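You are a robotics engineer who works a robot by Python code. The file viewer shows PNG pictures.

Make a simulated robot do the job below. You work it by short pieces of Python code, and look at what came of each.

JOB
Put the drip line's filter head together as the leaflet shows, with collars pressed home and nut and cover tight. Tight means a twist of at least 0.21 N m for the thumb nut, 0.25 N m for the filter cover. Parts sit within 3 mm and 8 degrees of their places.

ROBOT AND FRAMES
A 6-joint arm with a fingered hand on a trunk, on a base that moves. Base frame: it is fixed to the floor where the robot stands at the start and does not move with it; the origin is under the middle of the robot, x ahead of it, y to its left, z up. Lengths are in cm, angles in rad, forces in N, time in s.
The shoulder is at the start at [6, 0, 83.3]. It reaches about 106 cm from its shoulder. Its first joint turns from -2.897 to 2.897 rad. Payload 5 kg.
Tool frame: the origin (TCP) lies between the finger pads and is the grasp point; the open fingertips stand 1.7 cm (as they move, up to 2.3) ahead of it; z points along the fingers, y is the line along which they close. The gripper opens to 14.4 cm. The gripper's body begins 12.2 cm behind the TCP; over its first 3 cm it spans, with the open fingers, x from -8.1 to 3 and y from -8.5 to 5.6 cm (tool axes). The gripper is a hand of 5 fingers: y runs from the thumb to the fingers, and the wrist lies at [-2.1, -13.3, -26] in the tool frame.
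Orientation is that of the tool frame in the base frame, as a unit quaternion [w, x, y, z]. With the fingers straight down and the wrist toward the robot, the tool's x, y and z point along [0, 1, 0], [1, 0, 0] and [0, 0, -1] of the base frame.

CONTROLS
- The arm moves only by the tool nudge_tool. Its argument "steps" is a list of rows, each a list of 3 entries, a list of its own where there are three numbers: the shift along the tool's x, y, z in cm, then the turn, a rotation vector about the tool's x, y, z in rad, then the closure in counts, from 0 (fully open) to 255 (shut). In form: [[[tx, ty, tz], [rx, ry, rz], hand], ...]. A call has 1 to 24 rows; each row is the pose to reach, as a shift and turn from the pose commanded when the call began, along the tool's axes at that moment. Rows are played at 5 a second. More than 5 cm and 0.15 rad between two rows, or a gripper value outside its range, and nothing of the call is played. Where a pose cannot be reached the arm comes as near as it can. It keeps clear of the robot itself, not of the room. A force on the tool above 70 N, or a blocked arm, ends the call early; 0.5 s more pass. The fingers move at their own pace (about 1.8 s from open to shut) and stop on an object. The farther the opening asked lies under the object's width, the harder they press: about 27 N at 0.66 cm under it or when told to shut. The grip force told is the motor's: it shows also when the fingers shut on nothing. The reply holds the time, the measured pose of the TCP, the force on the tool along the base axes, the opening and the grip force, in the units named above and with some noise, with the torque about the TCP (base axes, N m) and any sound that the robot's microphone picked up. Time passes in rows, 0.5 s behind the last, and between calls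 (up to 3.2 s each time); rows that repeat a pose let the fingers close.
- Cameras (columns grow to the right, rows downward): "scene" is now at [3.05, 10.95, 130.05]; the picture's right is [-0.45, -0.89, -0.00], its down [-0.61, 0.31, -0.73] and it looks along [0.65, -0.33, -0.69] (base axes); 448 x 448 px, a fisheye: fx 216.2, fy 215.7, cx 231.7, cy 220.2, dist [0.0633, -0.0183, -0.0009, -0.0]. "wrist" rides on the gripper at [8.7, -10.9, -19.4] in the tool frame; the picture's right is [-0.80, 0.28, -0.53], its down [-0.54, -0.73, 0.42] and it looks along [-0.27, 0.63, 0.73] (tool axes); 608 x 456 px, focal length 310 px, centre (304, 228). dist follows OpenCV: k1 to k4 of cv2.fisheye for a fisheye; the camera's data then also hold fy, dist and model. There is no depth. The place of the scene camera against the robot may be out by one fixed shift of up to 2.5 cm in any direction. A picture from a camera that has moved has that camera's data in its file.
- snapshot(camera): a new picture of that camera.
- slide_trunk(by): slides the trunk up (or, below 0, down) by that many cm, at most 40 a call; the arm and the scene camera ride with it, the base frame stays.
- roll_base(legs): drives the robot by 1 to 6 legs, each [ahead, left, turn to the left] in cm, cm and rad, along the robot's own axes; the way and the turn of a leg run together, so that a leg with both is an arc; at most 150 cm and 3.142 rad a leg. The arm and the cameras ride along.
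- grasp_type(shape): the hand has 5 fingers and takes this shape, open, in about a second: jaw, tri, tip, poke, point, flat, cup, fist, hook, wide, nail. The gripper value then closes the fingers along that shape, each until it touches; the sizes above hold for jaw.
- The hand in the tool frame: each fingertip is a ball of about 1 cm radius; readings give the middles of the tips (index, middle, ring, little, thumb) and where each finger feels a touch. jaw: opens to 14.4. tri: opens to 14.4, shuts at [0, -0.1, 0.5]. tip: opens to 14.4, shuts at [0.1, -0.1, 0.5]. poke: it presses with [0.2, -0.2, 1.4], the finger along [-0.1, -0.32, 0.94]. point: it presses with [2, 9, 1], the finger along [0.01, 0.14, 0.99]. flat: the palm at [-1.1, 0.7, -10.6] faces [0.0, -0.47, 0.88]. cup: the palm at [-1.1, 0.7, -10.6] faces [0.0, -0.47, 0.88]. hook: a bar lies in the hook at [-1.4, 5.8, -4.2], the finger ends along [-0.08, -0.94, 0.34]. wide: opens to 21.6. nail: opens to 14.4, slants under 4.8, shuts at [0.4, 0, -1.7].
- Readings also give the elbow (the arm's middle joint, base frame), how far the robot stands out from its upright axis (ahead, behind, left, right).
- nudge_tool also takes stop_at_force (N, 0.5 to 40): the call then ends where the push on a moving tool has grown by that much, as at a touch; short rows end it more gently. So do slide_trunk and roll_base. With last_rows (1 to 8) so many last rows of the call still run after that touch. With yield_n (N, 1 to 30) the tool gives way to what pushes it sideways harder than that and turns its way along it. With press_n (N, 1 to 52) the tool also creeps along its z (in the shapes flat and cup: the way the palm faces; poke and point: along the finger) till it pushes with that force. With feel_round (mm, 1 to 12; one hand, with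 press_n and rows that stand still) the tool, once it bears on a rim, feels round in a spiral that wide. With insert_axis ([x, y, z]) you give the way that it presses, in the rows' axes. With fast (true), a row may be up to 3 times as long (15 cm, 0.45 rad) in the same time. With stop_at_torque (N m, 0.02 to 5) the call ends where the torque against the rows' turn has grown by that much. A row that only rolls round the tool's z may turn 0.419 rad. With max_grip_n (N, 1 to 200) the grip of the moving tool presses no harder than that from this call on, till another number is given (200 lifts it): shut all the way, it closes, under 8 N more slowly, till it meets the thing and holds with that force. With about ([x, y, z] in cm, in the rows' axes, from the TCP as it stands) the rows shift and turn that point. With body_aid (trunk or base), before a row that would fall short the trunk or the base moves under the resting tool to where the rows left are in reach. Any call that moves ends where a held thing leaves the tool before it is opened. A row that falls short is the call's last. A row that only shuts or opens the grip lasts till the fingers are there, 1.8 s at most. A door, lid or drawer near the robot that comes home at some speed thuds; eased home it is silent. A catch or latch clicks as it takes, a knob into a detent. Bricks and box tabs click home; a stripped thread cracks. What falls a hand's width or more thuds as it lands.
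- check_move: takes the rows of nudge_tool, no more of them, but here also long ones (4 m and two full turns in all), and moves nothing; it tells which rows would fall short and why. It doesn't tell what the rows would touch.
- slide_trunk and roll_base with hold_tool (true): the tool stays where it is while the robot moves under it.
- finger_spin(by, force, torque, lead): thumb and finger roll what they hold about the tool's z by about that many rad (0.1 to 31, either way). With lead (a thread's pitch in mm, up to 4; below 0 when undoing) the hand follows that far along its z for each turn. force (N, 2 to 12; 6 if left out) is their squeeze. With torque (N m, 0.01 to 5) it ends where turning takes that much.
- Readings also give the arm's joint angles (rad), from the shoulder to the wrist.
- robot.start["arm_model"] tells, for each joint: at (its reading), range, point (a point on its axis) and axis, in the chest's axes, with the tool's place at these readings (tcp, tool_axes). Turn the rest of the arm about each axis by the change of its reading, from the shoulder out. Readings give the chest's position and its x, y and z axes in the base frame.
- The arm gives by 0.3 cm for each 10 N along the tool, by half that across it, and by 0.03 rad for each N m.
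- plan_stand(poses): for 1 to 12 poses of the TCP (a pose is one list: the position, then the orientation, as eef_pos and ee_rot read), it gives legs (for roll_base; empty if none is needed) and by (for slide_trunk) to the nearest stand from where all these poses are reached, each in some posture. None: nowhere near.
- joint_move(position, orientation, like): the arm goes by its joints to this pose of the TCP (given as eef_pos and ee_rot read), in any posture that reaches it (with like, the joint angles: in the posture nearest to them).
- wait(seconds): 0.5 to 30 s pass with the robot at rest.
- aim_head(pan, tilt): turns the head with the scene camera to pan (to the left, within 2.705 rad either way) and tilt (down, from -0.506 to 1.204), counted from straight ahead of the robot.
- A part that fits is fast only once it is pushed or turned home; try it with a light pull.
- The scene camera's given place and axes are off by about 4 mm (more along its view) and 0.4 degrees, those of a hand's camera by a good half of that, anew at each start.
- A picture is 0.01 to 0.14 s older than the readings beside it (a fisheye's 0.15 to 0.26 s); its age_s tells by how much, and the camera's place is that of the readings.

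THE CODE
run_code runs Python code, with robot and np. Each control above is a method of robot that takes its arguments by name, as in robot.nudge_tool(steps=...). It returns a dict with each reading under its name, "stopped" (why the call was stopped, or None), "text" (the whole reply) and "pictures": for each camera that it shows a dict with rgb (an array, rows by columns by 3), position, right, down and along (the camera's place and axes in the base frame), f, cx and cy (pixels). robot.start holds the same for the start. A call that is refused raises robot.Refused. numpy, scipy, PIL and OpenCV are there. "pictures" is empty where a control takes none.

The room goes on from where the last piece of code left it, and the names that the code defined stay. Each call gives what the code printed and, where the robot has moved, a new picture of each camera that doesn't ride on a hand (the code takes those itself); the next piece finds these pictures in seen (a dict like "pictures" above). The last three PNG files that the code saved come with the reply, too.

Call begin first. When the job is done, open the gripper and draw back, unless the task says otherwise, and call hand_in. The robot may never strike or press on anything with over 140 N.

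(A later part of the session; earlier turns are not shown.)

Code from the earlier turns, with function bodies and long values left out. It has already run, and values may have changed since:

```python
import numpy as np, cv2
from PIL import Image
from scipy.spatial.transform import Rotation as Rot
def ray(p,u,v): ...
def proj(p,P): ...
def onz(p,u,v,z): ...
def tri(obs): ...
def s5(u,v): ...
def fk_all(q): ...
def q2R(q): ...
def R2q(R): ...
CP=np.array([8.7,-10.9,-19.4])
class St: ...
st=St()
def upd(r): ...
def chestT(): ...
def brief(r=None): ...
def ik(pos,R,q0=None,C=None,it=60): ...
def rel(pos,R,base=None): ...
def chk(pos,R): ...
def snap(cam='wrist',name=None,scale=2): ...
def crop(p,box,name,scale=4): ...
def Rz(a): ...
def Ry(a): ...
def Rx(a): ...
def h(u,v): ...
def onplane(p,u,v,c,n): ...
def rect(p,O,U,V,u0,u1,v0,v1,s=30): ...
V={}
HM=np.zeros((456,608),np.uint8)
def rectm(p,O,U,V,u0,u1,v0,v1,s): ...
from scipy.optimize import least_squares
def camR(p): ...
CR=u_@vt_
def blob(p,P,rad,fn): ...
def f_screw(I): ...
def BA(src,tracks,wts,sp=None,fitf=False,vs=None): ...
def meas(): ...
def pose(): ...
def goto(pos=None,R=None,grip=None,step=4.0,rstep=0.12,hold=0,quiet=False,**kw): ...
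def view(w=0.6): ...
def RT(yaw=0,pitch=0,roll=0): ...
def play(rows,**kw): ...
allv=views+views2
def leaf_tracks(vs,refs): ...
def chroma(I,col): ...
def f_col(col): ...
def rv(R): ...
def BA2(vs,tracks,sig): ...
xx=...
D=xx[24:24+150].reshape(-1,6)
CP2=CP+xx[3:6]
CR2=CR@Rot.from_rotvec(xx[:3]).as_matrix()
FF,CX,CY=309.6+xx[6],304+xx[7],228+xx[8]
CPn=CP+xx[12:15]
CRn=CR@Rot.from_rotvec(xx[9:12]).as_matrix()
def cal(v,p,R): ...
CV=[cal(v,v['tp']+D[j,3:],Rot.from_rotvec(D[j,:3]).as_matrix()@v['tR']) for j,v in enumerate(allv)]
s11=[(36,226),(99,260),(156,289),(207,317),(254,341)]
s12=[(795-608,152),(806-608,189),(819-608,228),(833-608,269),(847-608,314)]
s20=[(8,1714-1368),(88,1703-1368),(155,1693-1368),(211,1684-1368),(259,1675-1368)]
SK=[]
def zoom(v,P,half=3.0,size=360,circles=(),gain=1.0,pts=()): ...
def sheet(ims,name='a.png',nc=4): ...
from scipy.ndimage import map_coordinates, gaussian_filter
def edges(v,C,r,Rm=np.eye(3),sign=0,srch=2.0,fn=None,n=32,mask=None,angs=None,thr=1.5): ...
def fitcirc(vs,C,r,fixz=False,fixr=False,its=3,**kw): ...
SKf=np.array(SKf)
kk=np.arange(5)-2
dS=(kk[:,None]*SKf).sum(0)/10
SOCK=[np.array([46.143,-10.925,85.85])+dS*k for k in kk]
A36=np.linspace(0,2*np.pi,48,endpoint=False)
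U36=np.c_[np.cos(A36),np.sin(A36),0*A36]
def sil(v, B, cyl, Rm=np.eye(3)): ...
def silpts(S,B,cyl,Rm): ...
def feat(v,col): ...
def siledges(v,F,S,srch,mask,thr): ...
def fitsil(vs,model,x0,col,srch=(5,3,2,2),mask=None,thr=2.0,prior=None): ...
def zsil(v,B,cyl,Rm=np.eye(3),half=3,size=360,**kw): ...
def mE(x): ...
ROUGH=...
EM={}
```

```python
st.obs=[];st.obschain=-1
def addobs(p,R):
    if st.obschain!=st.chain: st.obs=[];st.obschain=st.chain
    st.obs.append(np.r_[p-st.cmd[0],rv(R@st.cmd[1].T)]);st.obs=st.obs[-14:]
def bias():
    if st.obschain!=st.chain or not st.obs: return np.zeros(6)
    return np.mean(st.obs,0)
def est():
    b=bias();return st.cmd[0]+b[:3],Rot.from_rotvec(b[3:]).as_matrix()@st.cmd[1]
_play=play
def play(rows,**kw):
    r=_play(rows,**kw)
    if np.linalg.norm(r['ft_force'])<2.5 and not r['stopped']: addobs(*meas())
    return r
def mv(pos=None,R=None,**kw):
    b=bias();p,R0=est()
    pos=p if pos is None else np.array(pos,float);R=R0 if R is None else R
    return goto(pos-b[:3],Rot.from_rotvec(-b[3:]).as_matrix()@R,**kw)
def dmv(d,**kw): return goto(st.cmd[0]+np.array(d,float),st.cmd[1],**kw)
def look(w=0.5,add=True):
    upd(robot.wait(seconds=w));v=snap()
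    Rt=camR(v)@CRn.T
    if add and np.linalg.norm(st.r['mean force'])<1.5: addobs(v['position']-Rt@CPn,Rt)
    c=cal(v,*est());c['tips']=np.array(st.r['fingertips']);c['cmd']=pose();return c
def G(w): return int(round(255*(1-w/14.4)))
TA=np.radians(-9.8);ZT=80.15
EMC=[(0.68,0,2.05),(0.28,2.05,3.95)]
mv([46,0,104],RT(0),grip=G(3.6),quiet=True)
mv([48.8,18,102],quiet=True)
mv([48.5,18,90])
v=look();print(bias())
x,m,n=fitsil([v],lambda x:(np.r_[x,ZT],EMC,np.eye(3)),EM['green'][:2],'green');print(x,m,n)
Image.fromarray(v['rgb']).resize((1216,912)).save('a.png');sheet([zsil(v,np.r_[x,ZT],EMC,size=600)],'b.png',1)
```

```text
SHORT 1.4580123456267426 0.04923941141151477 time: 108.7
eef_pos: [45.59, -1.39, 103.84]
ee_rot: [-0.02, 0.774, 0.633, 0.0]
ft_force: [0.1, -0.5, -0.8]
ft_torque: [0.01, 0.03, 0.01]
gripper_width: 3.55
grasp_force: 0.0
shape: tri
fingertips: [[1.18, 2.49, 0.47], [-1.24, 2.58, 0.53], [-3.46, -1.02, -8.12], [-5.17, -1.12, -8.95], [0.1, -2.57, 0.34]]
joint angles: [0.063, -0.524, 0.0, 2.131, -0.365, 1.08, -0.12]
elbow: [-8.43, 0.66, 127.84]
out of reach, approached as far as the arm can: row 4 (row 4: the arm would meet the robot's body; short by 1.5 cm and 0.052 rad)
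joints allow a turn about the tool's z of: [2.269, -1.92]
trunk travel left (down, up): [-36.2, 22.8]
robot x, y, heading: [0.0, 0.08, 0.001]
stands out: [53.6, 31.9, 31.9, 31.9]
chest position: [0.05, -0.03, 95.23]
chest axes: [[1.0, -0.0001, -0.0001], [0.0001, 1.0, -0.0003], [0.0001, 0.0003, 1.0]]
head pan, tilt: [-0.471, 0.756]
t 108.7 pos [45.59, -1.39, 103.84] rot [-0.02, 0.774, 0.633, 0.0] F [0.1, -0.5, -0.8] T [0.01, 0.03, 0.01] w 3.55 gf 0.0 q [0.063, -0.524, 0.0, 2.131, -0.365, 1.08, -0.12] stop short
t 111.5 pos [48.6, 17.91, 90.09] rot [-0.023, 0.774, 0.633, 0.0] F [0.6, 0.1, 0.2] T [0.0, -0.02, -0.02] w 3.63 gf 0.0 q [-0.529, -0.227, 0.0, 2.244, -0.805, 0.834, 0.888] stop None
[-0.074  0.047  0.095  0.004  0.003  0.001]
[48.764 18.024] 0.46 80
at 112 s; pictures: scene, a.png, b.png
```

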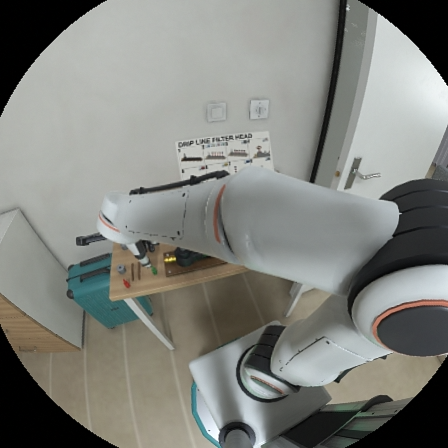

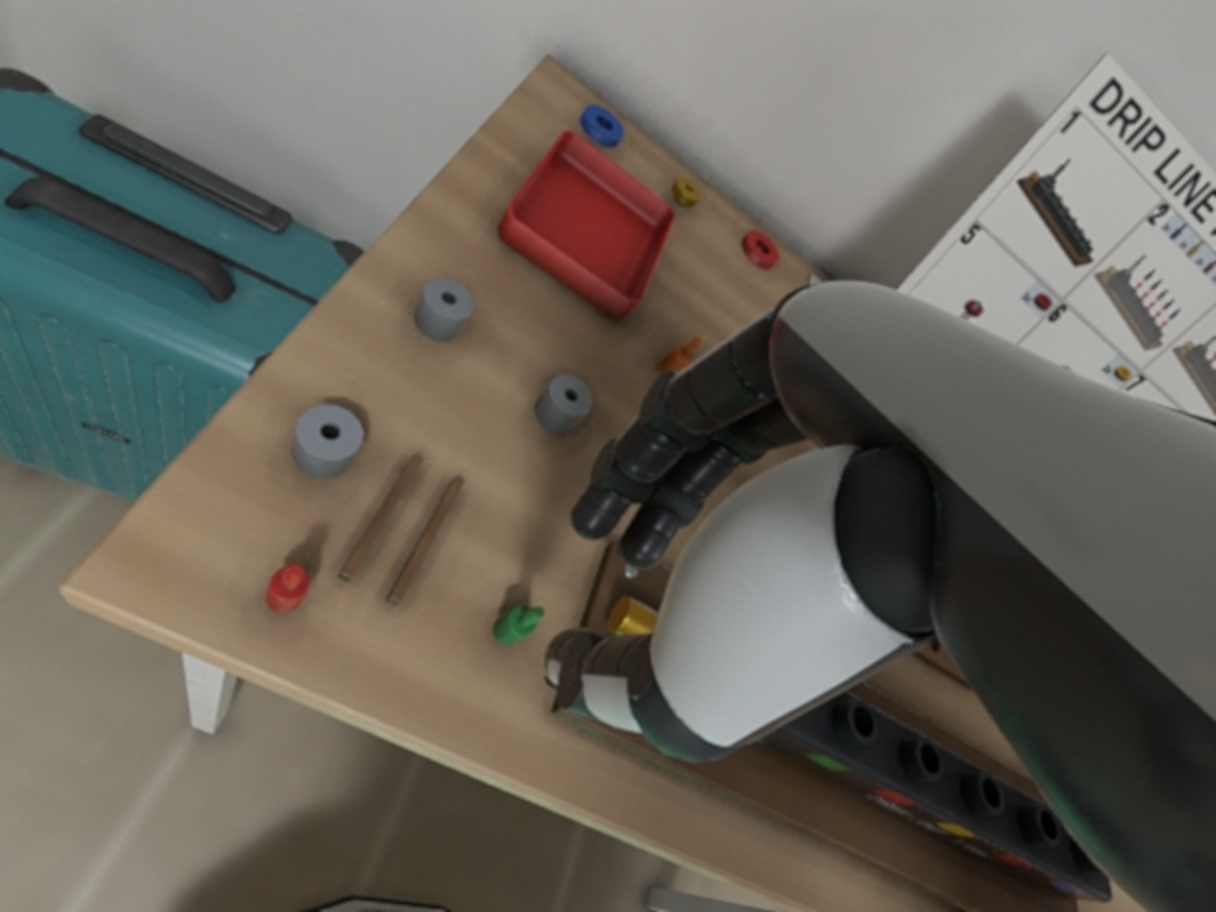

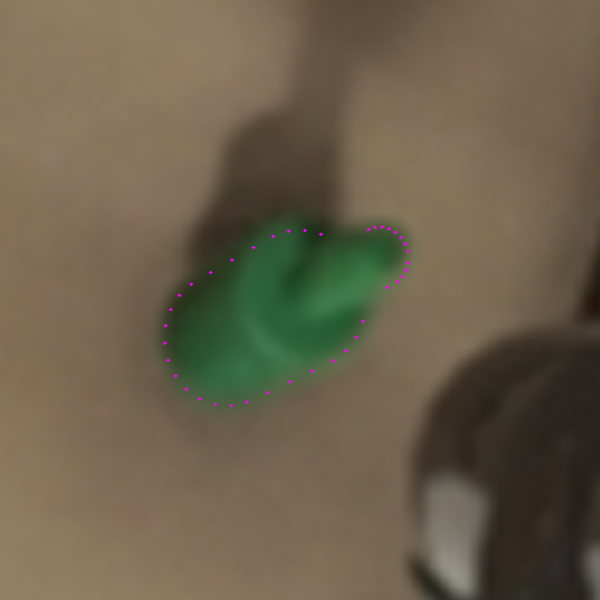

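```python
def mv(pos=None,R=None,ok=False,**kw):
    b=bias();p,R0=est()
    pos=p if pos is None else np.array(pos,float);R=R0 if R is None else R
    kw.setdefault('quiet',True)
    r=goto(pos-b[:3],Rot.from_rotvec(-b[3:]).as_matrix()@R,**kw)
    if r['stopped'] and not ok: raise RuntimeError('stopped: '+r['text'])
    return r
for dx,dz in[(0,0),(0,8),(-8,0),(-8,8)]:
    C=chestT();C[:3,3]+=[dx,0,dz];print(dx,dz)
    for P in ([47.9,-0.7,88],[47.9,-0.7,100],[44.4,-21,88],[49.2,6.7,88],[49.2,6.7,106],[34.4,-45,82],[66,-15,82],[93,20,82],[79,-51,82]):
        q,e=ik(P,RT(0),q0=[0.3,-0.1,0,2,-0.3,1,-0.3],C=C,it=150);print('  ',P,q,round(e,2))
```

```text
0 0
   [47.9, -0.7, 88] [ 0.02  -0.392  0.     2.441 -0.339  0.533  0.168] 0.0
   [47.9, -0.7, 100] [ 0.02  -0.479  0.     2.203 -0.367  0.909 -0.028] 0.01
   [44.4, -21, 88] [ 0.699 -0.262  0.     2.338  0.426  0.663 -1.125] 0.01
   [49.2, 6.7, 88] [-0.227 -0.326  0.     2.389 -0.641  0.604  0.599] 0.01
   [49.2, 6.7, 106] [-0.226 -0.416  0.     2.013 -0.592  1.122  0.188] 0.0
   [34.4, -45, 82] [ 1.252  0.225  0.     1.972  0.588  0.932 -1.884] 0.0
   [66, -15, 82] [ 0.31   0.261  0.     1.922  0.168  0.379 -0.457] 0.0
   [93, 20, 82] [-0.268  1.32   0.     0.158 -0.645  1.268  0.148] 0.31
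   [79, -51, 82] [ 0.708  1.23   0.     0.335  0.035  1.194 -0.953] 2.33
0 8
   [47.9, -0.7, 88] [ 0.02  -0.247  0.     2.548 -0.49   0.252  0.475] 0.01
   [47.9, -0.7, 100] [ 0.02  -0.437  0.     2.371 -0.337  0.665  0.09 ] 0.0
   [44.4, -21, 88] [ 0.699 -0.124  0.     2.436  0.791  0.459 -1.419] 0.0
   [49.2, 6.7, 88] [-0.227 -0.183  0.     2.492 -0.914  0.375  1.023] 0.0
   [49.2, 6.7, 106] [-0.227 -0.41   0.     2.202 -0.577  0.898  0.336] 0.0
   [34.4, -45, 82] [ 1.252  0.359  0.     2.021  0.785  0.799 -2.061] 0.0
   [66, -15, 82] [ 0.31   0.391  0.     1.97   0.501  0.187 -0.699] 0.01
   [93, 20, 82] [-0.268  1.27   0.     0.443 -0.611  1.003  0.321] 0.02
   [79, -51, 82] [ 0.708  1.304  0.     0.385  0.108  1.059 -0.968] 1.48
-8 0
   [47.9, -0.7, 88] [ 0.016 -0.147  0.     2.233 -0.351  0.493  0.206] 0.0
   [47.9, -0.7, 100] [ 0.016 -0.241  0.     2.017 -0.362  0.851  0.005] 0.0
   [44.4, -21, 88] [ 0.566 -0.075  0.     2.161  0.356  0.582 -0.921] 0.0
   [49.2, 6.7, 88] [-0.18  -0.094  0.     2.179 -0.602  0.56   0.555] 0.01
   [49.2, 6.7, 106] [-0.179 -0.194  0.     1.828 -0.55   1.063  0.163] 0.02
   [34.4, -45, 82] [ 1.1    0.301  0.     1.868  0.591  0.847 -1.708] 0.0
   [66, -15, 82] [ 0.267  0.453  0.     1.646  0.031  0.466 -0.332] 0.0
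   [93, 20, 82] [-0.242  1.22   0.     0.378 -0.546  1.065  0.219] 7.24
   [79, -51, 82] [ 0.646  1.244  0.     0.335  0.017  1.107 -0.833] 7.65
-8 8
   [47.9, -0.7, 88] [ 0.015 -0.018  0.     2.325 -0.51   0.248  0.501] 0.0
   [47.9, -0.7, 100] [ 0.016 -0.192  0.     2.17  -0.341  0.614  0.126] 0.01
   [44.4, -21, 88] [ 0.566  0.049  0.     2.249  0.701  0.383 -1.188] 0.0
   [49.2, 6.7, 88] [-0.18   0.032  0.     2.269 -0.846  0.352  0.93 ] 0.0
   [49.2, 6.7, 106] [-0.179 -0.179  0.     2.008 -0.537  0.839  0.307] 0.01
   [34.4, -45, 82] [ 1.1    0.427  0.     1.916  0.799  0.718 -1.891] 0.01
   [66, -15, 82] [ 0.266  0.564  0.     1.694  0.17   0.285 -0.381] 0.0
   [93, 20, 82] [-0.242  1.275  0.     0.459 -0.532  0.893  0.318] 6.24
   [79, -51, 82] [ 0.645  1.332  0.     0.346  0.065  1.    -0.838] 7.01
at 112 s; pictures: none, as the robot has not moved
```

```python
def resync():
    st.cmd=meas();st.chain+=1;addobs(*meas())
def roll(legs,**kw):
    r=upd(robot.roll_base(legs=legs,**kw));resync();print(r['robot x, y, heading'],r['stopped'],r['eef_pos']);return r
def trunk(by,**kw):
    r=upd(robot.slide_trunk(by=by,**kw));resync();print(r['chest position'],r['stopped'],r['eef_pos']);return r
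roll([[-6,0,0]],hold_tool=True)
def fitE(v,P,col,z=None):
    z=ZT if z is None else z
    return fitsil([v],lambda x:(np.r_[x,z],EMC,np.eye(3)),np.array(P[:2]),col)
for p_ in([48.5,19,89],[48.5,18,88],[48.5,18,86.5]):
    mv(p_,RT(0));v=look();print(bias(),fitE(v,EM['green'],'green'),fitE(v,EM['redL'],'red'),fitcirc([v],SOCK[0],0.742,fixz=True,fixr=True,sign=1,mask=HM))
```

```text
[-5.81, 0.3, 0.0] None [48.65, 17.93, 90.12]
[ 0.006  0.041 -0.064  0.     0.003 -0.001] (array([48.826, 18.039]), 0.8, 85) (array([47.504, 28.219]), 0.12, 72) (array([47.906, -0.661, 85.85 ,  0.742]), np.float64(0.06155908743543527), 34)
[ 0.011  0.007 -0.062 -0.     0.003 -0.001] (array([48.892, 18.072]), 0.47, 88) (array([47.592, 28.223]), 0.33, 76) (array([47.982, -0.577, 85.85 ,  0.742]), np.float64(0.10315067461891778), 34)
[ 0.012  0.008 -0.064 -0.001  0.002 -0.001] (array([48.811, 18.101]), 0.5, 90) (array([47.545, 28.198]), 0.36, 80) (array([47.931, -0.676, 85.85 ,  0.742]), np.float64(0.10073690387104385), 34)
at 117 s; pictures: scene
```

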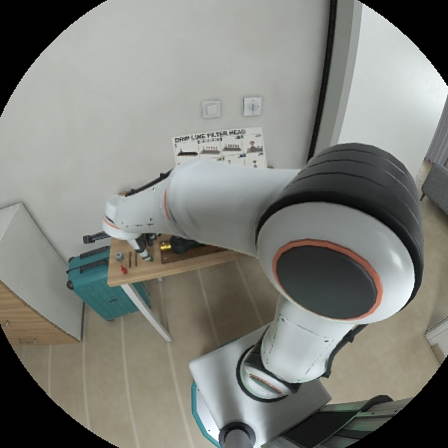

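```python
def touch():
    return [l for l in st.r['text'].split('\n') if any(k in l for k in('touch','sound','click','heard','thud','feel'))]
R=RT(0);P=np.array([48.83,18.06,ZT])
mv(P-0.27*R[:,1]+[0,0,2.2],R,step=1.5,grip=G(2.6));v0=look();print(fitE(v0,P,'green'),st.r['fingertips'],st.r['ft_force'])
r=play([[[0,0,0],[0,0,0],255]]*2,max_grip_n=6);print(r['text'])
v1=look();print(st.r['text'])
mv(est()[0]+[0,0,3],step=1);v2=look();print(st.r['text'])
sheet([zsil(v0,P,EMC,size=480),zsil(v1,P,EMC,size=480),zsil(v2,P+[0,0,3],EMC,size=480)],'a.png',3)
```

```text
(array([48.915, 18.104]), 0.35, 100) [[1.26, 2.18, 0.52], [-1.31, 2.25, 0.58], [-3.53, -1.02, -7.85], [-5.26, -1.19, -8.71], [-0.03, -2.39, 0.41]] [-0.8, -0.2, -0.9]
time: 120.5
eef_pos: [48.5, 18.15, 82.26]
ee_rot: [0.002, 0.764, 0.645, 0.0]
ft_force: [0.1, -0.6, -0.2]
mean force: [0.06, -0.05, 0.03]
ft_torque: [0.01, 0.05, 0.03]
gripper_width: 0.53
grasp_force: 6.3
shape: tri
fingertips: [[1.28, 1.18, 0.5], [-1.23, 1.21, 0.58], [-3.48, -0.96, -8.7], [-5.08, -1.02, -9.67], [-0.01, -1.16, 0.45]]
touch: [[0.59, 0.82, 0.51], [-0.75, 0.81, 0.44], -, -, [-0.06, -0.31, 0.45]]
joint angles: [-0.482, 0.019, 0.0, 2.215, -0.988, 0.602, 1.157]
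elbow: [4.17, 1.96, 130.35]
joints allow a turn about the tool's z of: [3.316, -0.175]
trunk travel left (down, up): [-36.2, 22.8]
robot x, y, heading: [-5.81, 0.3, 0.0]
stands out: [61.3, 31.9, 31.9, 31.9]
chest position: [-5.86, 0.1, 95.3]
chest axes: [[1.0, 0.0, -0.0006], [0.0, 1.0, -0.0008], [0.0006, 0.0008, 1.0]]
head pan, tilt: [-0.471, 0.756]
time: 121.0
eef_pos: [48.51, 18.15, 82.27]
ee_rot: [0.002, 0.764, 0.645, 0.0]
ft_force: [0.1, 0.1, -0.5]
mean force: [0.1, -0.25, -0.07]
ft_torque: [-0.01, -0.05, 0.0]
gripper_width: 0.54
grasp_force: 6.5
shape: tri
fingertips: [[1.28, 1.18, 0.5], [-1.21, 1.24, 0.51], [-3.63, -0.85, -9.22], [-5.14, -0.79, -9.88], [-0.01, -1.16, 0.45]]
touch: [[0.64, 0.8, 0.48], [-0.73, 0.79, 0.5], -, -, [-0.01, -0.34, 0.39]]
joint angles: [-0.482, 0.019, 0.0, 2.215, -0.988, 0.602, 1.157]
elbow: [4.17, 1.96, 130.35]
trunk travel left (down, up): [-36.2, 22.8]
robot x, y, heading: [-5.81, 0.3, 0.0]
stands out: [61.3, 31.9, 31.9, 31.9]
chest position: [-5.86, 0.1, 95.3]
chest axes: [[1.0, 0.0, -0.0006], [0.0, 1.0, -0.0008], [0.0006, 0.0008, 1.0]]
head pan, tilt: [-0.471, 0.756]
time: 122.5
eef_pos: [48.61, 18.08, 85.27]
ee_rot: [0.002, 0.764, 0.645, 0.0]
ft_force: [-0.5, 0.1, 0.4]
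mean force: [0.02, -0.12, -0.18]
ft_torque: [0.0, 0.01, -0.04]
gripper_width: 0.59
grasp_force: 5.4
shape: tri
fingertips: [[1.28, 1.18, 0.5], [-1.21, 1.24, 0.51], [-3.56, -0.59, -9.28], [-5.35, -0.8, -10.05], [-0.01, -1.16, 0.45]]
touch: [[0.75, 0.83, 0.5], [-0.63, 0.81, 0.63], -, -, [0.01, -0.35, 0.37]]
joint angles: [-0.482, -0.024, 0.0, 2.18, -0.913, 0.667, 1.031]
elbow: [2.7, 1.52, 130.55]
trunk travel left (down, up): [-36.2, 22.8]
robot x, y, heading: [-5.81, 0.3, 0.0]
stands out: [61.4, 31.9, 31.9, 31.9]
chest position: [-5.86, 0.1, 95.3]
chest axes: [[1.0, 0.0, -0.0006], [0.0, 1.0, -0.0008], [0.0006, 0.0008, 1.0]]
head pan, tilt: [-0.471, 0.756]
at 123 s; pictures: scene, a.png
```

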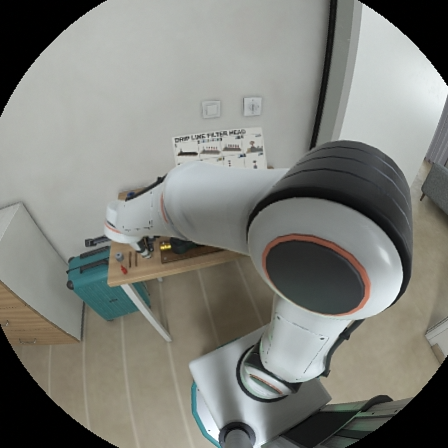

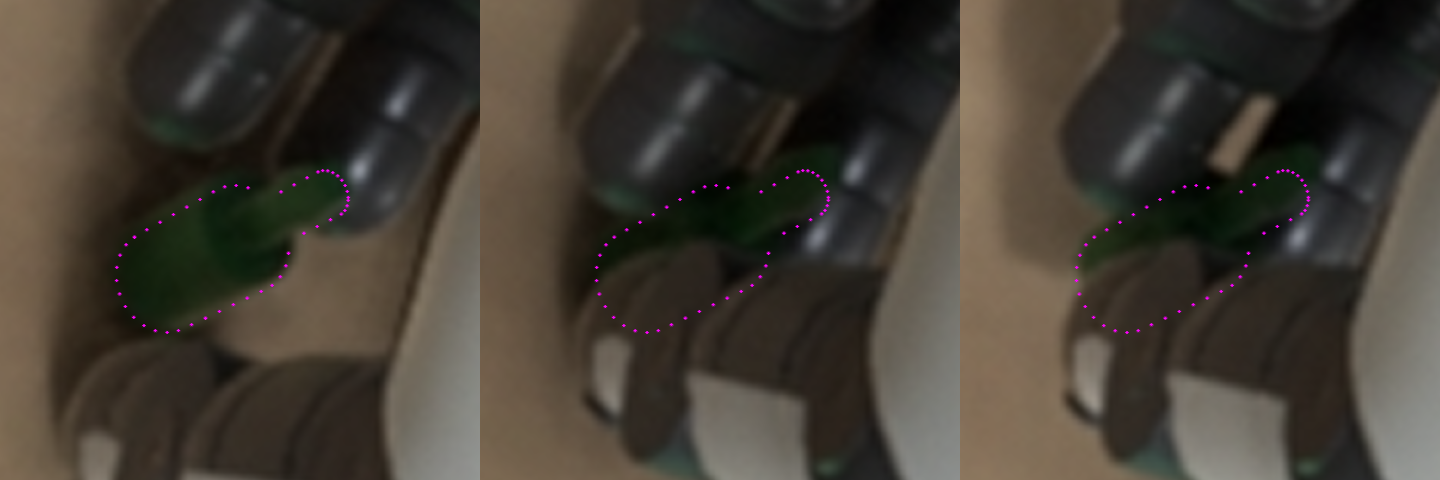

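```python
def avgview(n=6):
    v=look();ims=[v['rgb'].astype(float)]+[snap()['rgb'].astype(float) for _ in range(n-1)]
    print('noise',np.std(ims[0]-ims[1]));v['rgb']=np.mean(ims,0).round().astype(np.uint8);return v
v3=avgview()
def intool(v,p,tilt=(0,0)):
    return v['p']+v['R']@np.array(p,float), v['R']@Rot.from_rotvec([tilt[0],tilt[1],0]).as_matrix()@np.diag([1,-1,-1.])
B,Rm=intool(v3,[0,0.36,2.2])
sheet([zsil(v3,B,EMC,Rm,size=600,gain=2.2),zoom(v3,B+[0,0,2],3,600,gain=2.2),zoom(v0,P+[0,0,2],3,600,gain=2.2)],'a.png',3)
```

```text
noise 1.999750187972533
at 123 s; pictures: scene, a.png
```

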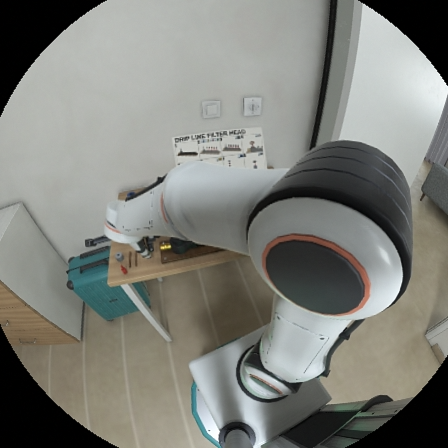

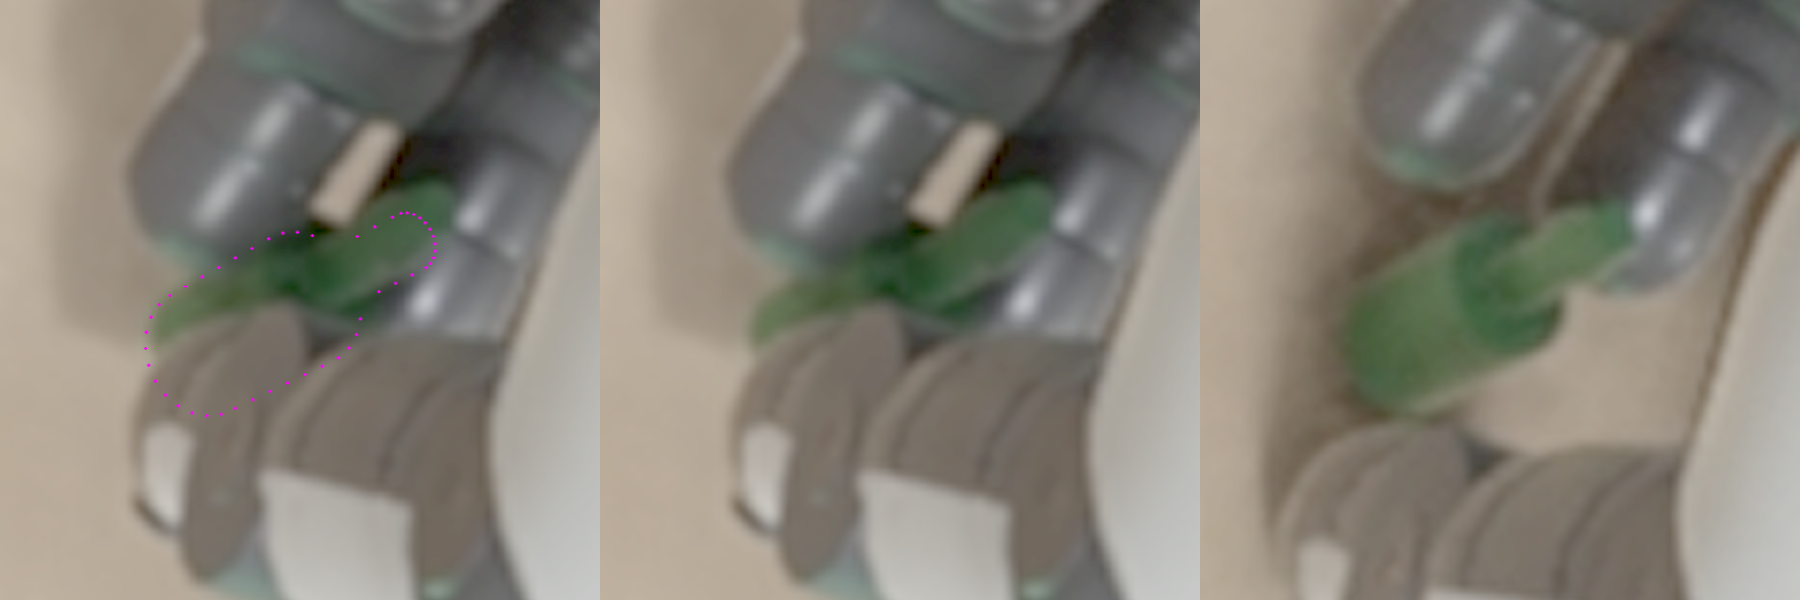

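```python
def ratio(col):
    def f(I):
        I=gaussian_filter(I,(0.4,0.4,0));R,G_,B=I[...,0],I[...,1],I[...,2];s=R+G_+B+30
        return 200*{'green':G_-(R+B)/2,'red':R-G_*1.1,'yellow':G_-B*1.15,'blue':B-R}[col]/s
    return f
def toolview(v):
    c=cal(v,np.zeros(3),np.eye(3));c['tips']=v['tips'];return c
def thumbmask(tv,grow=0):
    t=tv['tips'][4];m=np.zeros((456,608),np.uint8)
    for a,r in[((0,0,0),0.9),((0,-0.3,-0.6),0.95),((0,-0.6,-1.2),1.0),((0,-1,-1.8),1.0),((0,-1.5,-2.6),1.1)]:
        c=t+a;u=proj(tv,c);d=(c-tv['position'])@tv['along'];cv2.circle(m,tuple((u*16).astype(int)),int(16*((r+grow)*FF/d+1)),1,-1,8,4)
    return m
FL=np.diag([1,-1,-1.])
def heldmodel(cyl,zb):
    return lambda x:(np.array([x[0],x[1],zb+x[4]]),cyl,Rot.from_rotvec([x[2],x[3],0]).as_matrix()@FL)
tv=toolview(v3);tv['mask']=thumbmask(tv)
EMC=[(0.68,0,2.05),(0.3,2.05,3.95)]
x,m,n=fitsil([tv],heldmodel(EMC,2.2),[0,0.3,0.1,0,0],ratio('green'),prior=[3,3,3,3,10],srch=(3,2,2,2));print(x,m,n)
B,_,Rm=heldmodel(EMC,2.2)(x);print(B,B+Rm[:,2]*1.7,B+Rm[:,2]*3.95)
t2=dict(tv);t2['rgb']=np.dstack([np.clip(ratio('green')(tv['rgb'].astype(float))*5,0,255).astype(np.uint8)]*2+[tv['mask']*120])
sheet([zsil(tv,B,EMC,Rm,size=600,gain=2.2),zsil(t2,B,EMC,Rm,size=600)],'a.png',2)
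```

```text
[-0.192  0.243  0.159 -0.025  0.005] 0.34 77
[-0.192  0.243  2.205] [-0.149  0.512  0.527] [-0.092  0.868 -1.694]
at 123 s; pictures: a.png
```

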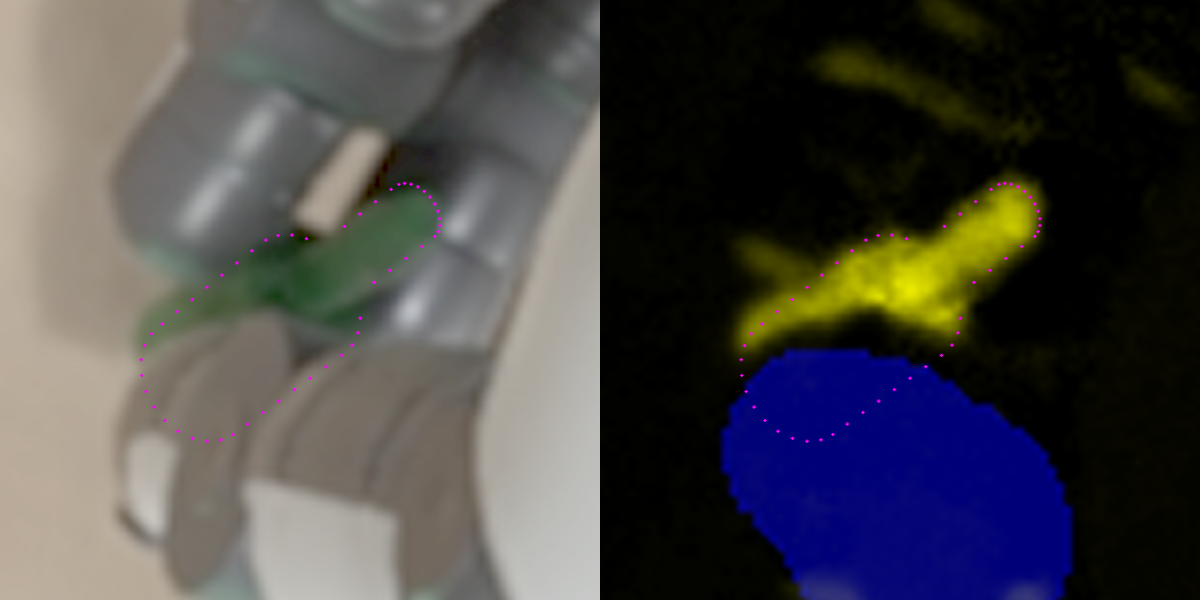

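```python
def thumbmask(tv,grow=0):
    t=tv['tips'][4].copy();t[0]=0;t[2]=0.42;u=proj(tv,t)
    poly=np.array([[-10,12],[-11.5,0],[-9,-9],[-2,-13.5],[8,-15.5],[13,-14.5],[18,-11],[38,-11],[60,-20],[60,40],[0,40]],float)
    m=np.zeros((456,608),np.uint8);cv2.fillPoly(m,[((poly+u)*16).astype(np.int32)],1,8,4)
    if grow: m=cv2.dilate(m,np.ones((2*grow+1,2*grow+1),np.uint8))
    return m
def held2(cyl,zb,zc=0.5):
    def f(x):
        Rm=Rot.from_rotvec([x[2],x[3],0]).as_matrix()@FL
        return np.array([x[0],x[1],zc])-Rm[:,2]*(zb+x[4]-zc),cyl,Rm
    return f
print(proj(tv,tv['tips'][4]))
tv['mask']=thumbmask(tv)
md=held2(EMC,2.2)
x,m,n=fitsil([tv],md,[0,0.44,0.1,0,0],ratio('green'),prior=[20,20,3,3,10],srch=(2,2,2));print(x,m,n)
B,_,Rm=md(x);print(B,B+Rm[:,2]*1.7,B+Rm[:,2]*3.95)
def showheld(tv,B,cyl,Rm,col,half=3,name='a.png'):
    t2=dict(tv);t2['rgb']=np.dstack([np.clip(col(tv['rgb'].astype(float))*4,0,255).astype(np.uint8)]*2+[tv['mask']*120])
    sheet([zsil(tv,B,cyl,Rm,size=600,gain=2.2,half=half),zsil(t2,B,cyl,Rm,size=600,half=half)],name,2)
showheld(tv,B,EMC,Rm,ratio('green'))
```

```text
[294.089 307.513]
[-0.084  0.441  0.182  0.004 -0.013] 0.5 77
[-0.077  0.135  2.159] [-0.084  0.443  0.488] [-0.092  0.851 -1.725]
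at 123 s; pictures: a.png
```

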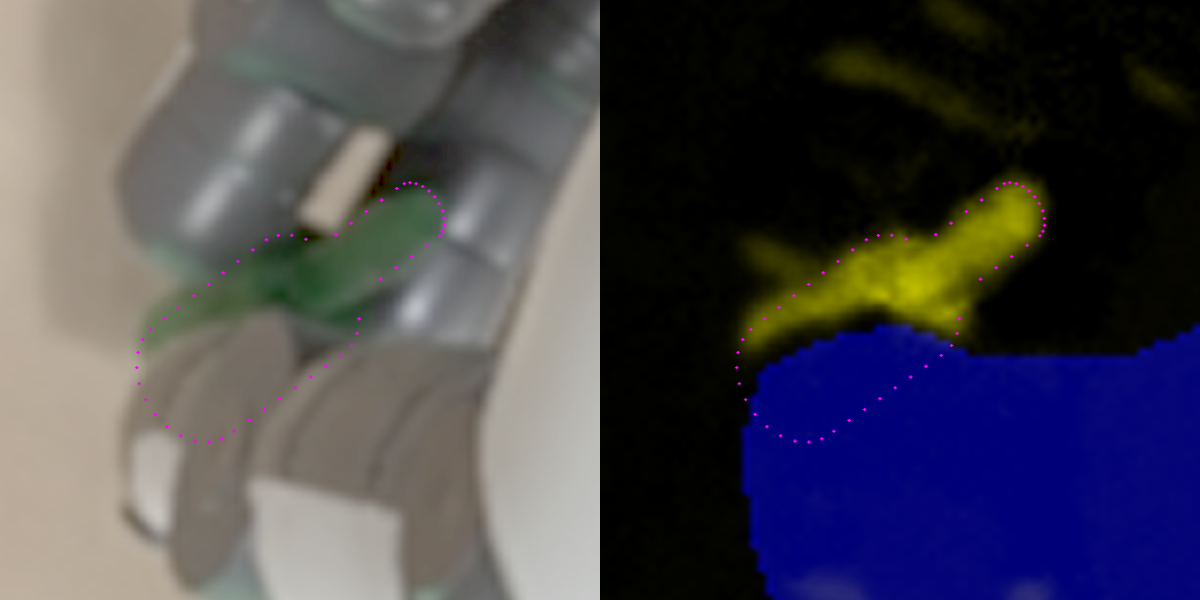

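```python
def contacts(n=6):
    T=[];C=[]
    for _ in range(n):
        r=upd(robot.wait(seconds=0.5));T.append(r['fingertips'])
        t=r.get('touch')
        C.append(t)
    return np.mean(T,0),C
T,C=contacts();print(T[[0,1,4]]);print(C[0])
def place_pose(target,Bt,Rm_t,yaw=0):
    # tool pose that makes the held part upright, with its base point Bt (tool frame) at target
    R=RT(yaw);a=R@Rm_t[:,2];w=np.cross(a,[0,0,1.]);R=Rot.from_rotvec(w/max(np.linalg.norm(w),1e-9)*np.arcsin(np.linalg.norm(w))).as_matrix()@R
    return np.array(target)-R@Bt,R
Bt=np.array([0,0.38,2.2]);Rmt=Rot.from_rotvec([0.06,0,0]).as_matrix()@FL
mv(est()[0]*[1,1,0]+[0,0,99.5])
p_,R_=place_pose(SOCK[0]+[0,0,11.5],Bt,Rmt);mv(p_,R_)
def fsock(v,k,mask=None):
    x,m,n=fitcirc([v],SOCK[k],0.742,fixz=True,fixr=True,sign=1,mask=mask);return None if x is None else (x[:2]-SOCK[k][:2],round(m,2),n)
for hz in(5,3):
    p_,R_=place_pose(SOCK[0]+[0,0,hz],Bt,Rmt);mv(p_,R_);v=look();print(bias(),[fsock(v,k) for k in range(2)])
Image.fromarray(v['rgb']).resize((1216,912)).save('a.png')
sheet([zoom(v,SOCK[0]+[0,0,3],4.5,700,gain=2,circles=[(SOCK[0],0.742),(v['p']+v['R']@Bt,0.68)])],'b.png',1)
```

```text
[[ 1.267  1.207  0.487]
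 [-1.21   1.24   0.51 ]
 [-0.01  -1.16   0.45 ]]
[[0.69, 0.79, 0.48], [-0.69, 0.75, 0.52], None, None, [-0.04, -0.38, 0.35]]
[-0.044  0.027 -0.116 -0.002  0.001  0.   ] [(array([0.038, 0.026]), np.float64(0.16), 34), (array([0.01 , 0.025]), np.float64(0.07), 29)]
[-0.049  0.032 -0.126 -0.002  0.001  0.001] [(array([0.027, 0.069]), np.float64(0.23), 32), (array([-0.018,  0.053]), np.float64(0.16), 15)]
at 131 s; pictures: scene, a.png, b.png
```

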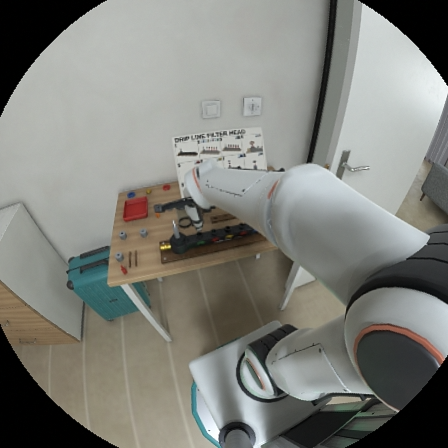

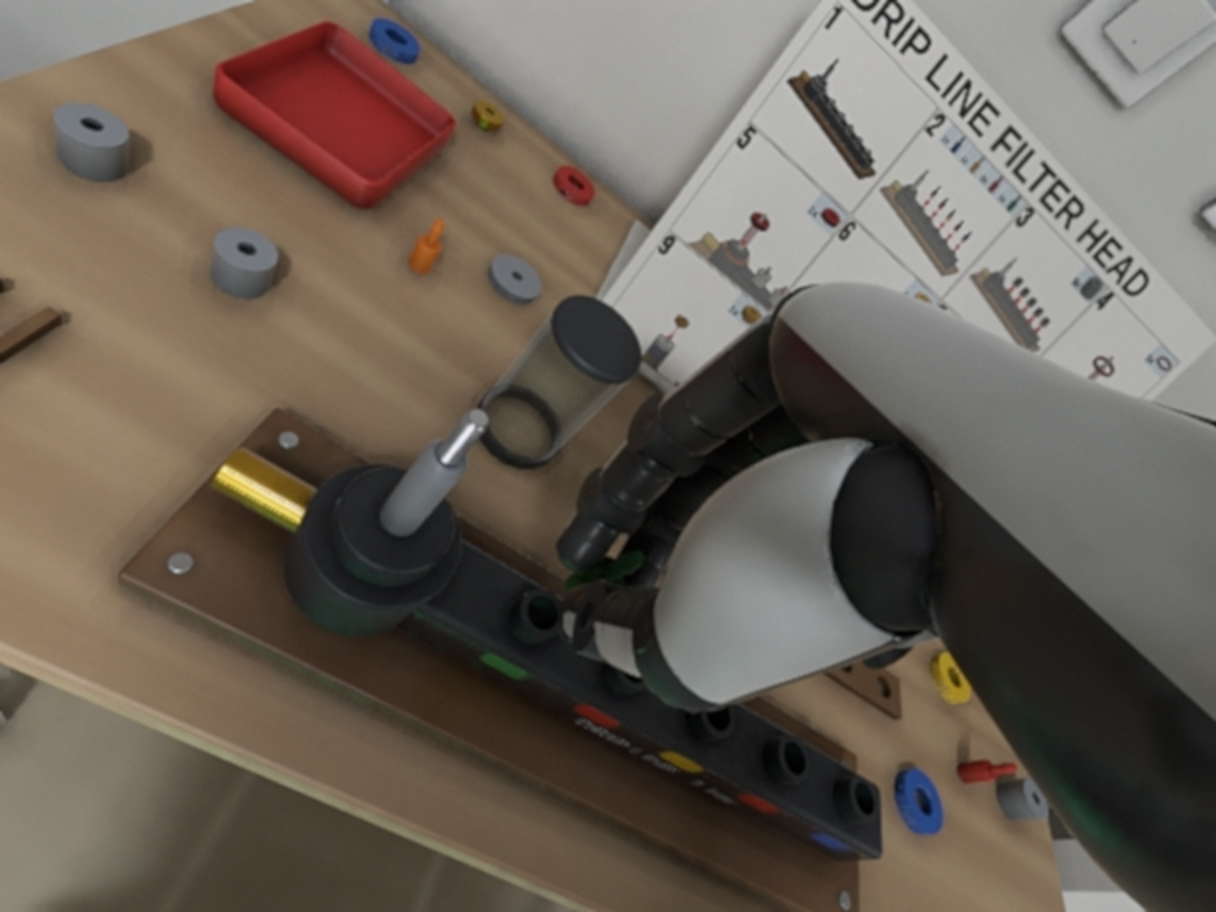

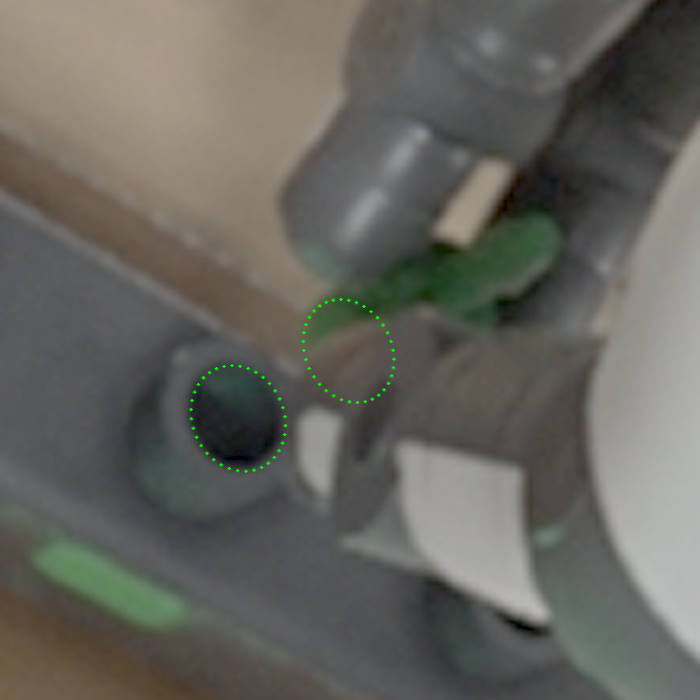

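```python
def force(t=0.6):
    r=upd(robot.wait(seconds=t));return np.array(r['mean force'])
def creep(pfun,hs,fmax=2.0,F0=None):
    F0=force() if F0 is None else F0
    for hz in hs:
        p_,R_=pfun(hz);r=mv(p_,R_,step=0.4,hold=2);F=np.array(r.get('mean force',r['ft_force']))-F0
        print(round(hz,2),F,r['gripper_width'],r['grasp_force'],[l for l in touch() if not l.startswith('touch')])
        if np.linalg.norm(F)>fmax: return hz,F
    return None,F
off=np.array([0.02,0.05,0])
pf=lambda hz: place_pose(SOCK[0]+off+[0,0,hz],Bt,Rmt)
mv(*pf(0.5),step=1)
print(creep(pf,[0.15,0,-0.12,-0.25,-0.4,-0.55,-0.7]))
v=look();print(st.r['text'])
sheet([zoom(v,SOCK[0]+[0,0,1],4.5,700,gain=2,circles=[(SOCK[0],0.742)])],'b.png',1)
```

```text
0.15 [ 0.49 -0.01  0.14] 0.45 6.3 []
0 [ 0.37  0.27 -0.3 ] 0.45 5.8 []
-0.12 [0.66 0.09 0.42] 0.45 6.4 []
-0.25 [ 0.2  -0.3   0.25] 0.45 6.4 []
-0.4 [-0.65 -0.48  0.45] 0.45 6.5 []
-0.55 [ 0.03 -0.14 -0.01] 0.43 6.0 []
-0.7 [ 0.06 -0.52  0.2 ] 0.43 5.6 []
(None, array([ 0.06, -0.52,  0.2 ]))
time: 138.1
eef_pos: [47.45, -0.58, 87.38]
ee_rot: [0.024, 0.767, 0.641, 0.019]
ft_force: [-0.4, -1.3, 0.7]
mean force: [-0.39, -0.7, 0.66]
ft_torque: [-0.04, -0.03, -0.03]
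gripper_width: 0.43
grasp_force: 6.5
shape: tri
fingertips: [[1.33, 1.1, 0.41], [-1.21, 1.24, 0.51], [-3.56, -0.59, -9.28], [-5.35, -0.8, -10.05], [-0.01, -1.16, 0.45]]
touch: [[0.7, 0.69, 0.52], [-0.71, 0.79, 0.91], -, -, [0.09, -0.39, 0.4]]
joint angles: [0.0, -0.244, 0.0, 2.361, -0.449, 0.4, 0.361]
elbow: [-4.61, -0.05, 130.63]
trunk travel left (down, up): [-36.2, 22.8]
robot x, y, heading: [-5.81, 0.3, 0.0]
stands out: [59.9, 31.9, 31.9, 31.9]
chest position: [-5.89, 0.05, 95.3]
chest axes: [[1.0, 0.0, -0.0003], [0.0, 1.0, -0.0003], [0.0003, 0.0003, 1.0]]
head pan, tilt: [-0.471, 0.756]
at 138 s; pictures: scene, b.png
```

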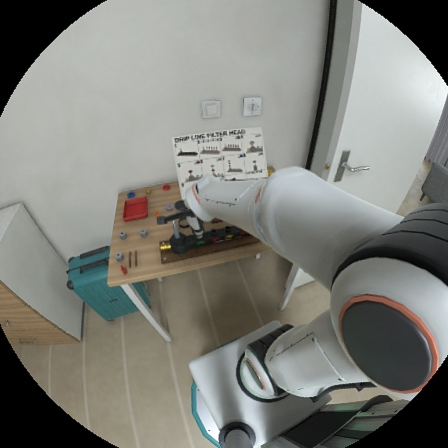

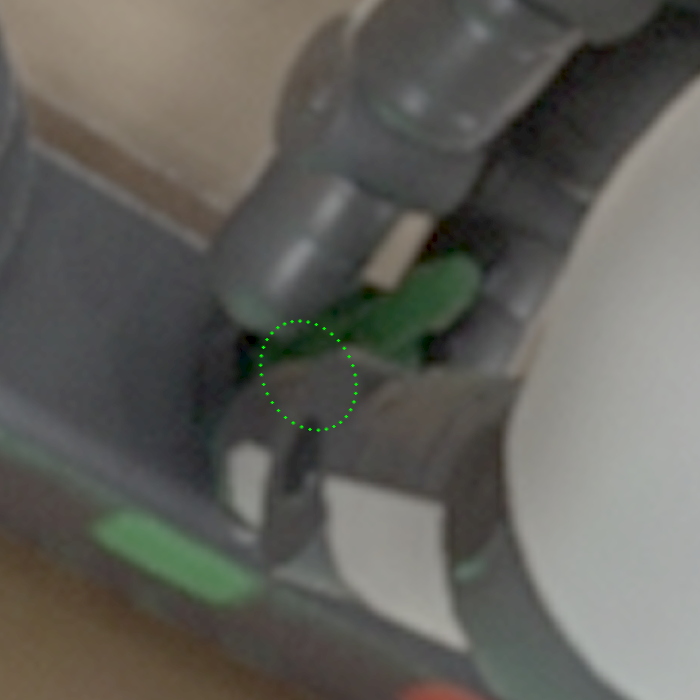

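```python
print(creep(pf,[-0.82,-0.94,-1.06],F0=np.zeros(3)));print(touch())
r=play([[[0,0,0],[0,0,0],G(2.4)]]*2);print(r['text'])
v1=look()
mv(est()[0]+[0,0,5],step=1.5);v2=look()
B=SOCK[0]+[0,0,-1.0]
sheet([zsil(v1,B,EMC,size=600,gain=2),zsil(v2,B,EMC,size=600,gain=2)],'b.png',2)
```

```text
-0.82 [-0.65 -1.47  2.74] 0.45 5.6 []
(-0.82, array([-0.65, -1.47,  2.74]))
['touch: [[0.67, 0.77, 0.56], [-0.73, 0.73, 1.24], -, -, [0.12, -0.3, 0.38]]']
time: 140.5
eef_pos: [47.49, -0.53, 87.2]
ee_rot: [0.023, 0.767, 0.641, 0.019]
ft_force: [-0.3, 0.1, 0.2]
mean force: [-0.39, -0.31, 0.94]
ft_torque: [-0.03, 0.0, 0.01]
gripper_width: 2.54
grasp_force: 0.1
shape: tri
fingertips: [[1.3, 2.14, 0.45], [-1.18, 2.31, 0.53], [-3.63, -1.07, -7.89], [-5.15, -1.1, -8.85], [0.08, -2.32, 0.38]]
joint angles: [0.0, -0.243, 0.0, 2.363, -0.449, 0.394, 0.367]
elbow: [-4.39, -0.07, 130.61]
joints allow a turn about the tool's z of: [0.0, 0.0]
trunk travel left (down, up): [-36.2, 22.8]
robot x, y, heading: [-5.8, 0.3, 0.0]
stands out: [60.8, 31.9, 31.9, 31.9]
chest position: [-5.88, 0.06, 95.3]
chest axes: [[1.0, 0.0, -0.0004], [0.0, 1.0, -0.0004], [0.0004, 0.0004, 1.0]]
head pan, tilt: [-0.471, 0.756]
at 143 s; pictures: scene, b.png
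```

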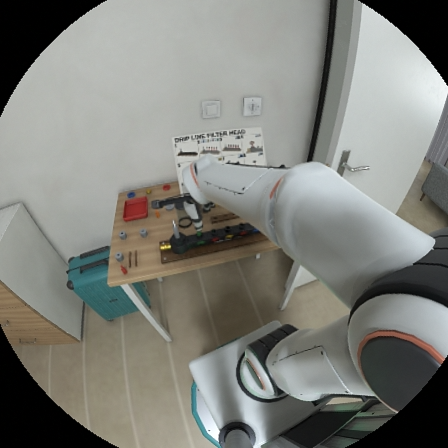

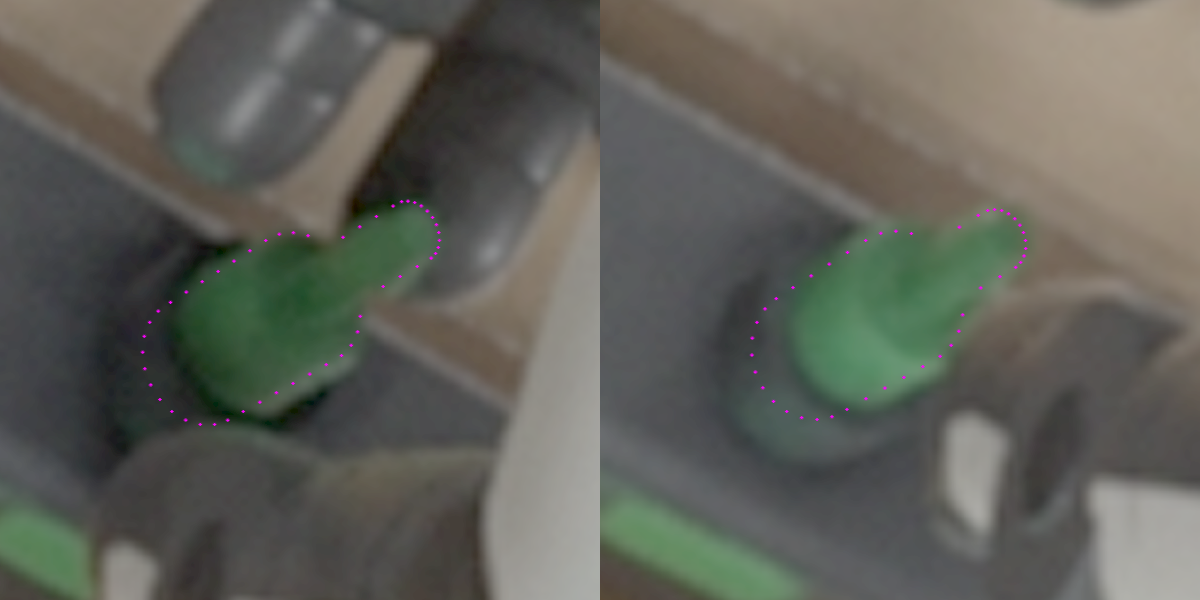

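```python
def up(z):
    p=est()[0]
    if p[2]<z: mv([p[0],p[1],z])
def travel(P,R,z=99.5,grip=None):
    up(z);mv([P[0],P[1],max(z,P[2])],R,grip=grip);mv(P,R)
def circ3(C):
    C=np.array(C);A=np.c_[2*C[:,:2],np.ones(3)];s=np.linalg.solve(A,(C[:,:2]**2).sum(1));return s[:2],np.sqrt(s[2]+s[0]**2+s[1]**2)
def cmean(n=4):
    T,C=contacts(n);C=[c for c in C if c and all(c[i] is not None for i in(0,1,4))]
    return T,(np.mean([[c[0],c[1],c[4]] for c in C],0) if C else None)
def pickE(P,col,yaw=0,z=99.5,gy=0.42):
    R=RT(yaw);P=np.array([P[0],P[1],ZT])
    travel(P-gy*R[:,1]+[0,0,8],R,z,grip=G(3.2))
    for hz in(5.5,2.2):
        mv(P-gy*R[:,1]+[0,0,hz],R,step=1.5,grip=G(2.8));v0=look();x,m,n=fitE(v0,P,col);print(x,m,n)
        if np.linalg.norm(x-P[:2])>0.8: raise RuntimeError('fit off')
        P[:2]=x
    mv(P-gy*R[:,1]+[0,0,2.2],R,hold=1);v0=look();x,m,n=fitE(v0,P,col);P[:2]=x;b0=v0['R'].T@(P-v0['p']);print('before',b0,st.r['mean force'])
    play([[[0,0,0],[0,0,0],255]]*2,max_grip_n=6)
    mv(est()[0]+[0,0,3],step=1)
    T,C=cmean();print(T[[0,1,4]],C,None if C is None else circ3(C),st.r['gripper_width'])
    tv=toolview(avgview(3));tv['tips']=T;tv['mask']=thumbmask(tv,1)
    Bt=np.array([b0[0]*0.6,b0[1]*0.6+0.4*0.42,b0[2]])
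    md=lambda x:(Bt,EMC,Rot.from_rotvec([x[0],x[1],0]).as_matrix()@FL)
    x,m,n=fitsil([tv],md,[0,0],ratio(col),prior=[20,20],srch=(3,2,2));print('tilt',x,m,n)
    showheld(tv,*md(x),ratio(col));return Bt,md(x)[2]
Bt,Rmt=pickE([47.53,28.2],'red')
```

```text
[47.537 28.307] 0.26 91
[47.478 28.366] 0.26 101
before [0.022 0.463 2.2  ] [-0.8, -1.04, 1.92]
[[ 1.248  1.228  0.615]
 [-1.26   1.19   0.58 ]
 [ 0.    -1.43   0.36 ]] [[ 0.608  0.715  0.598]
 [-0.565  0.698  0.557]
 [-0.003 -0.505  0.48 ]] (array([0.028, 0.242]), np.float64(0.7477911451907617)) 0.51
noise 1.8775733195503552
tilt [-0.028 -0.001] 0.96 72
at 157 s; pictures: scene, a.png
```

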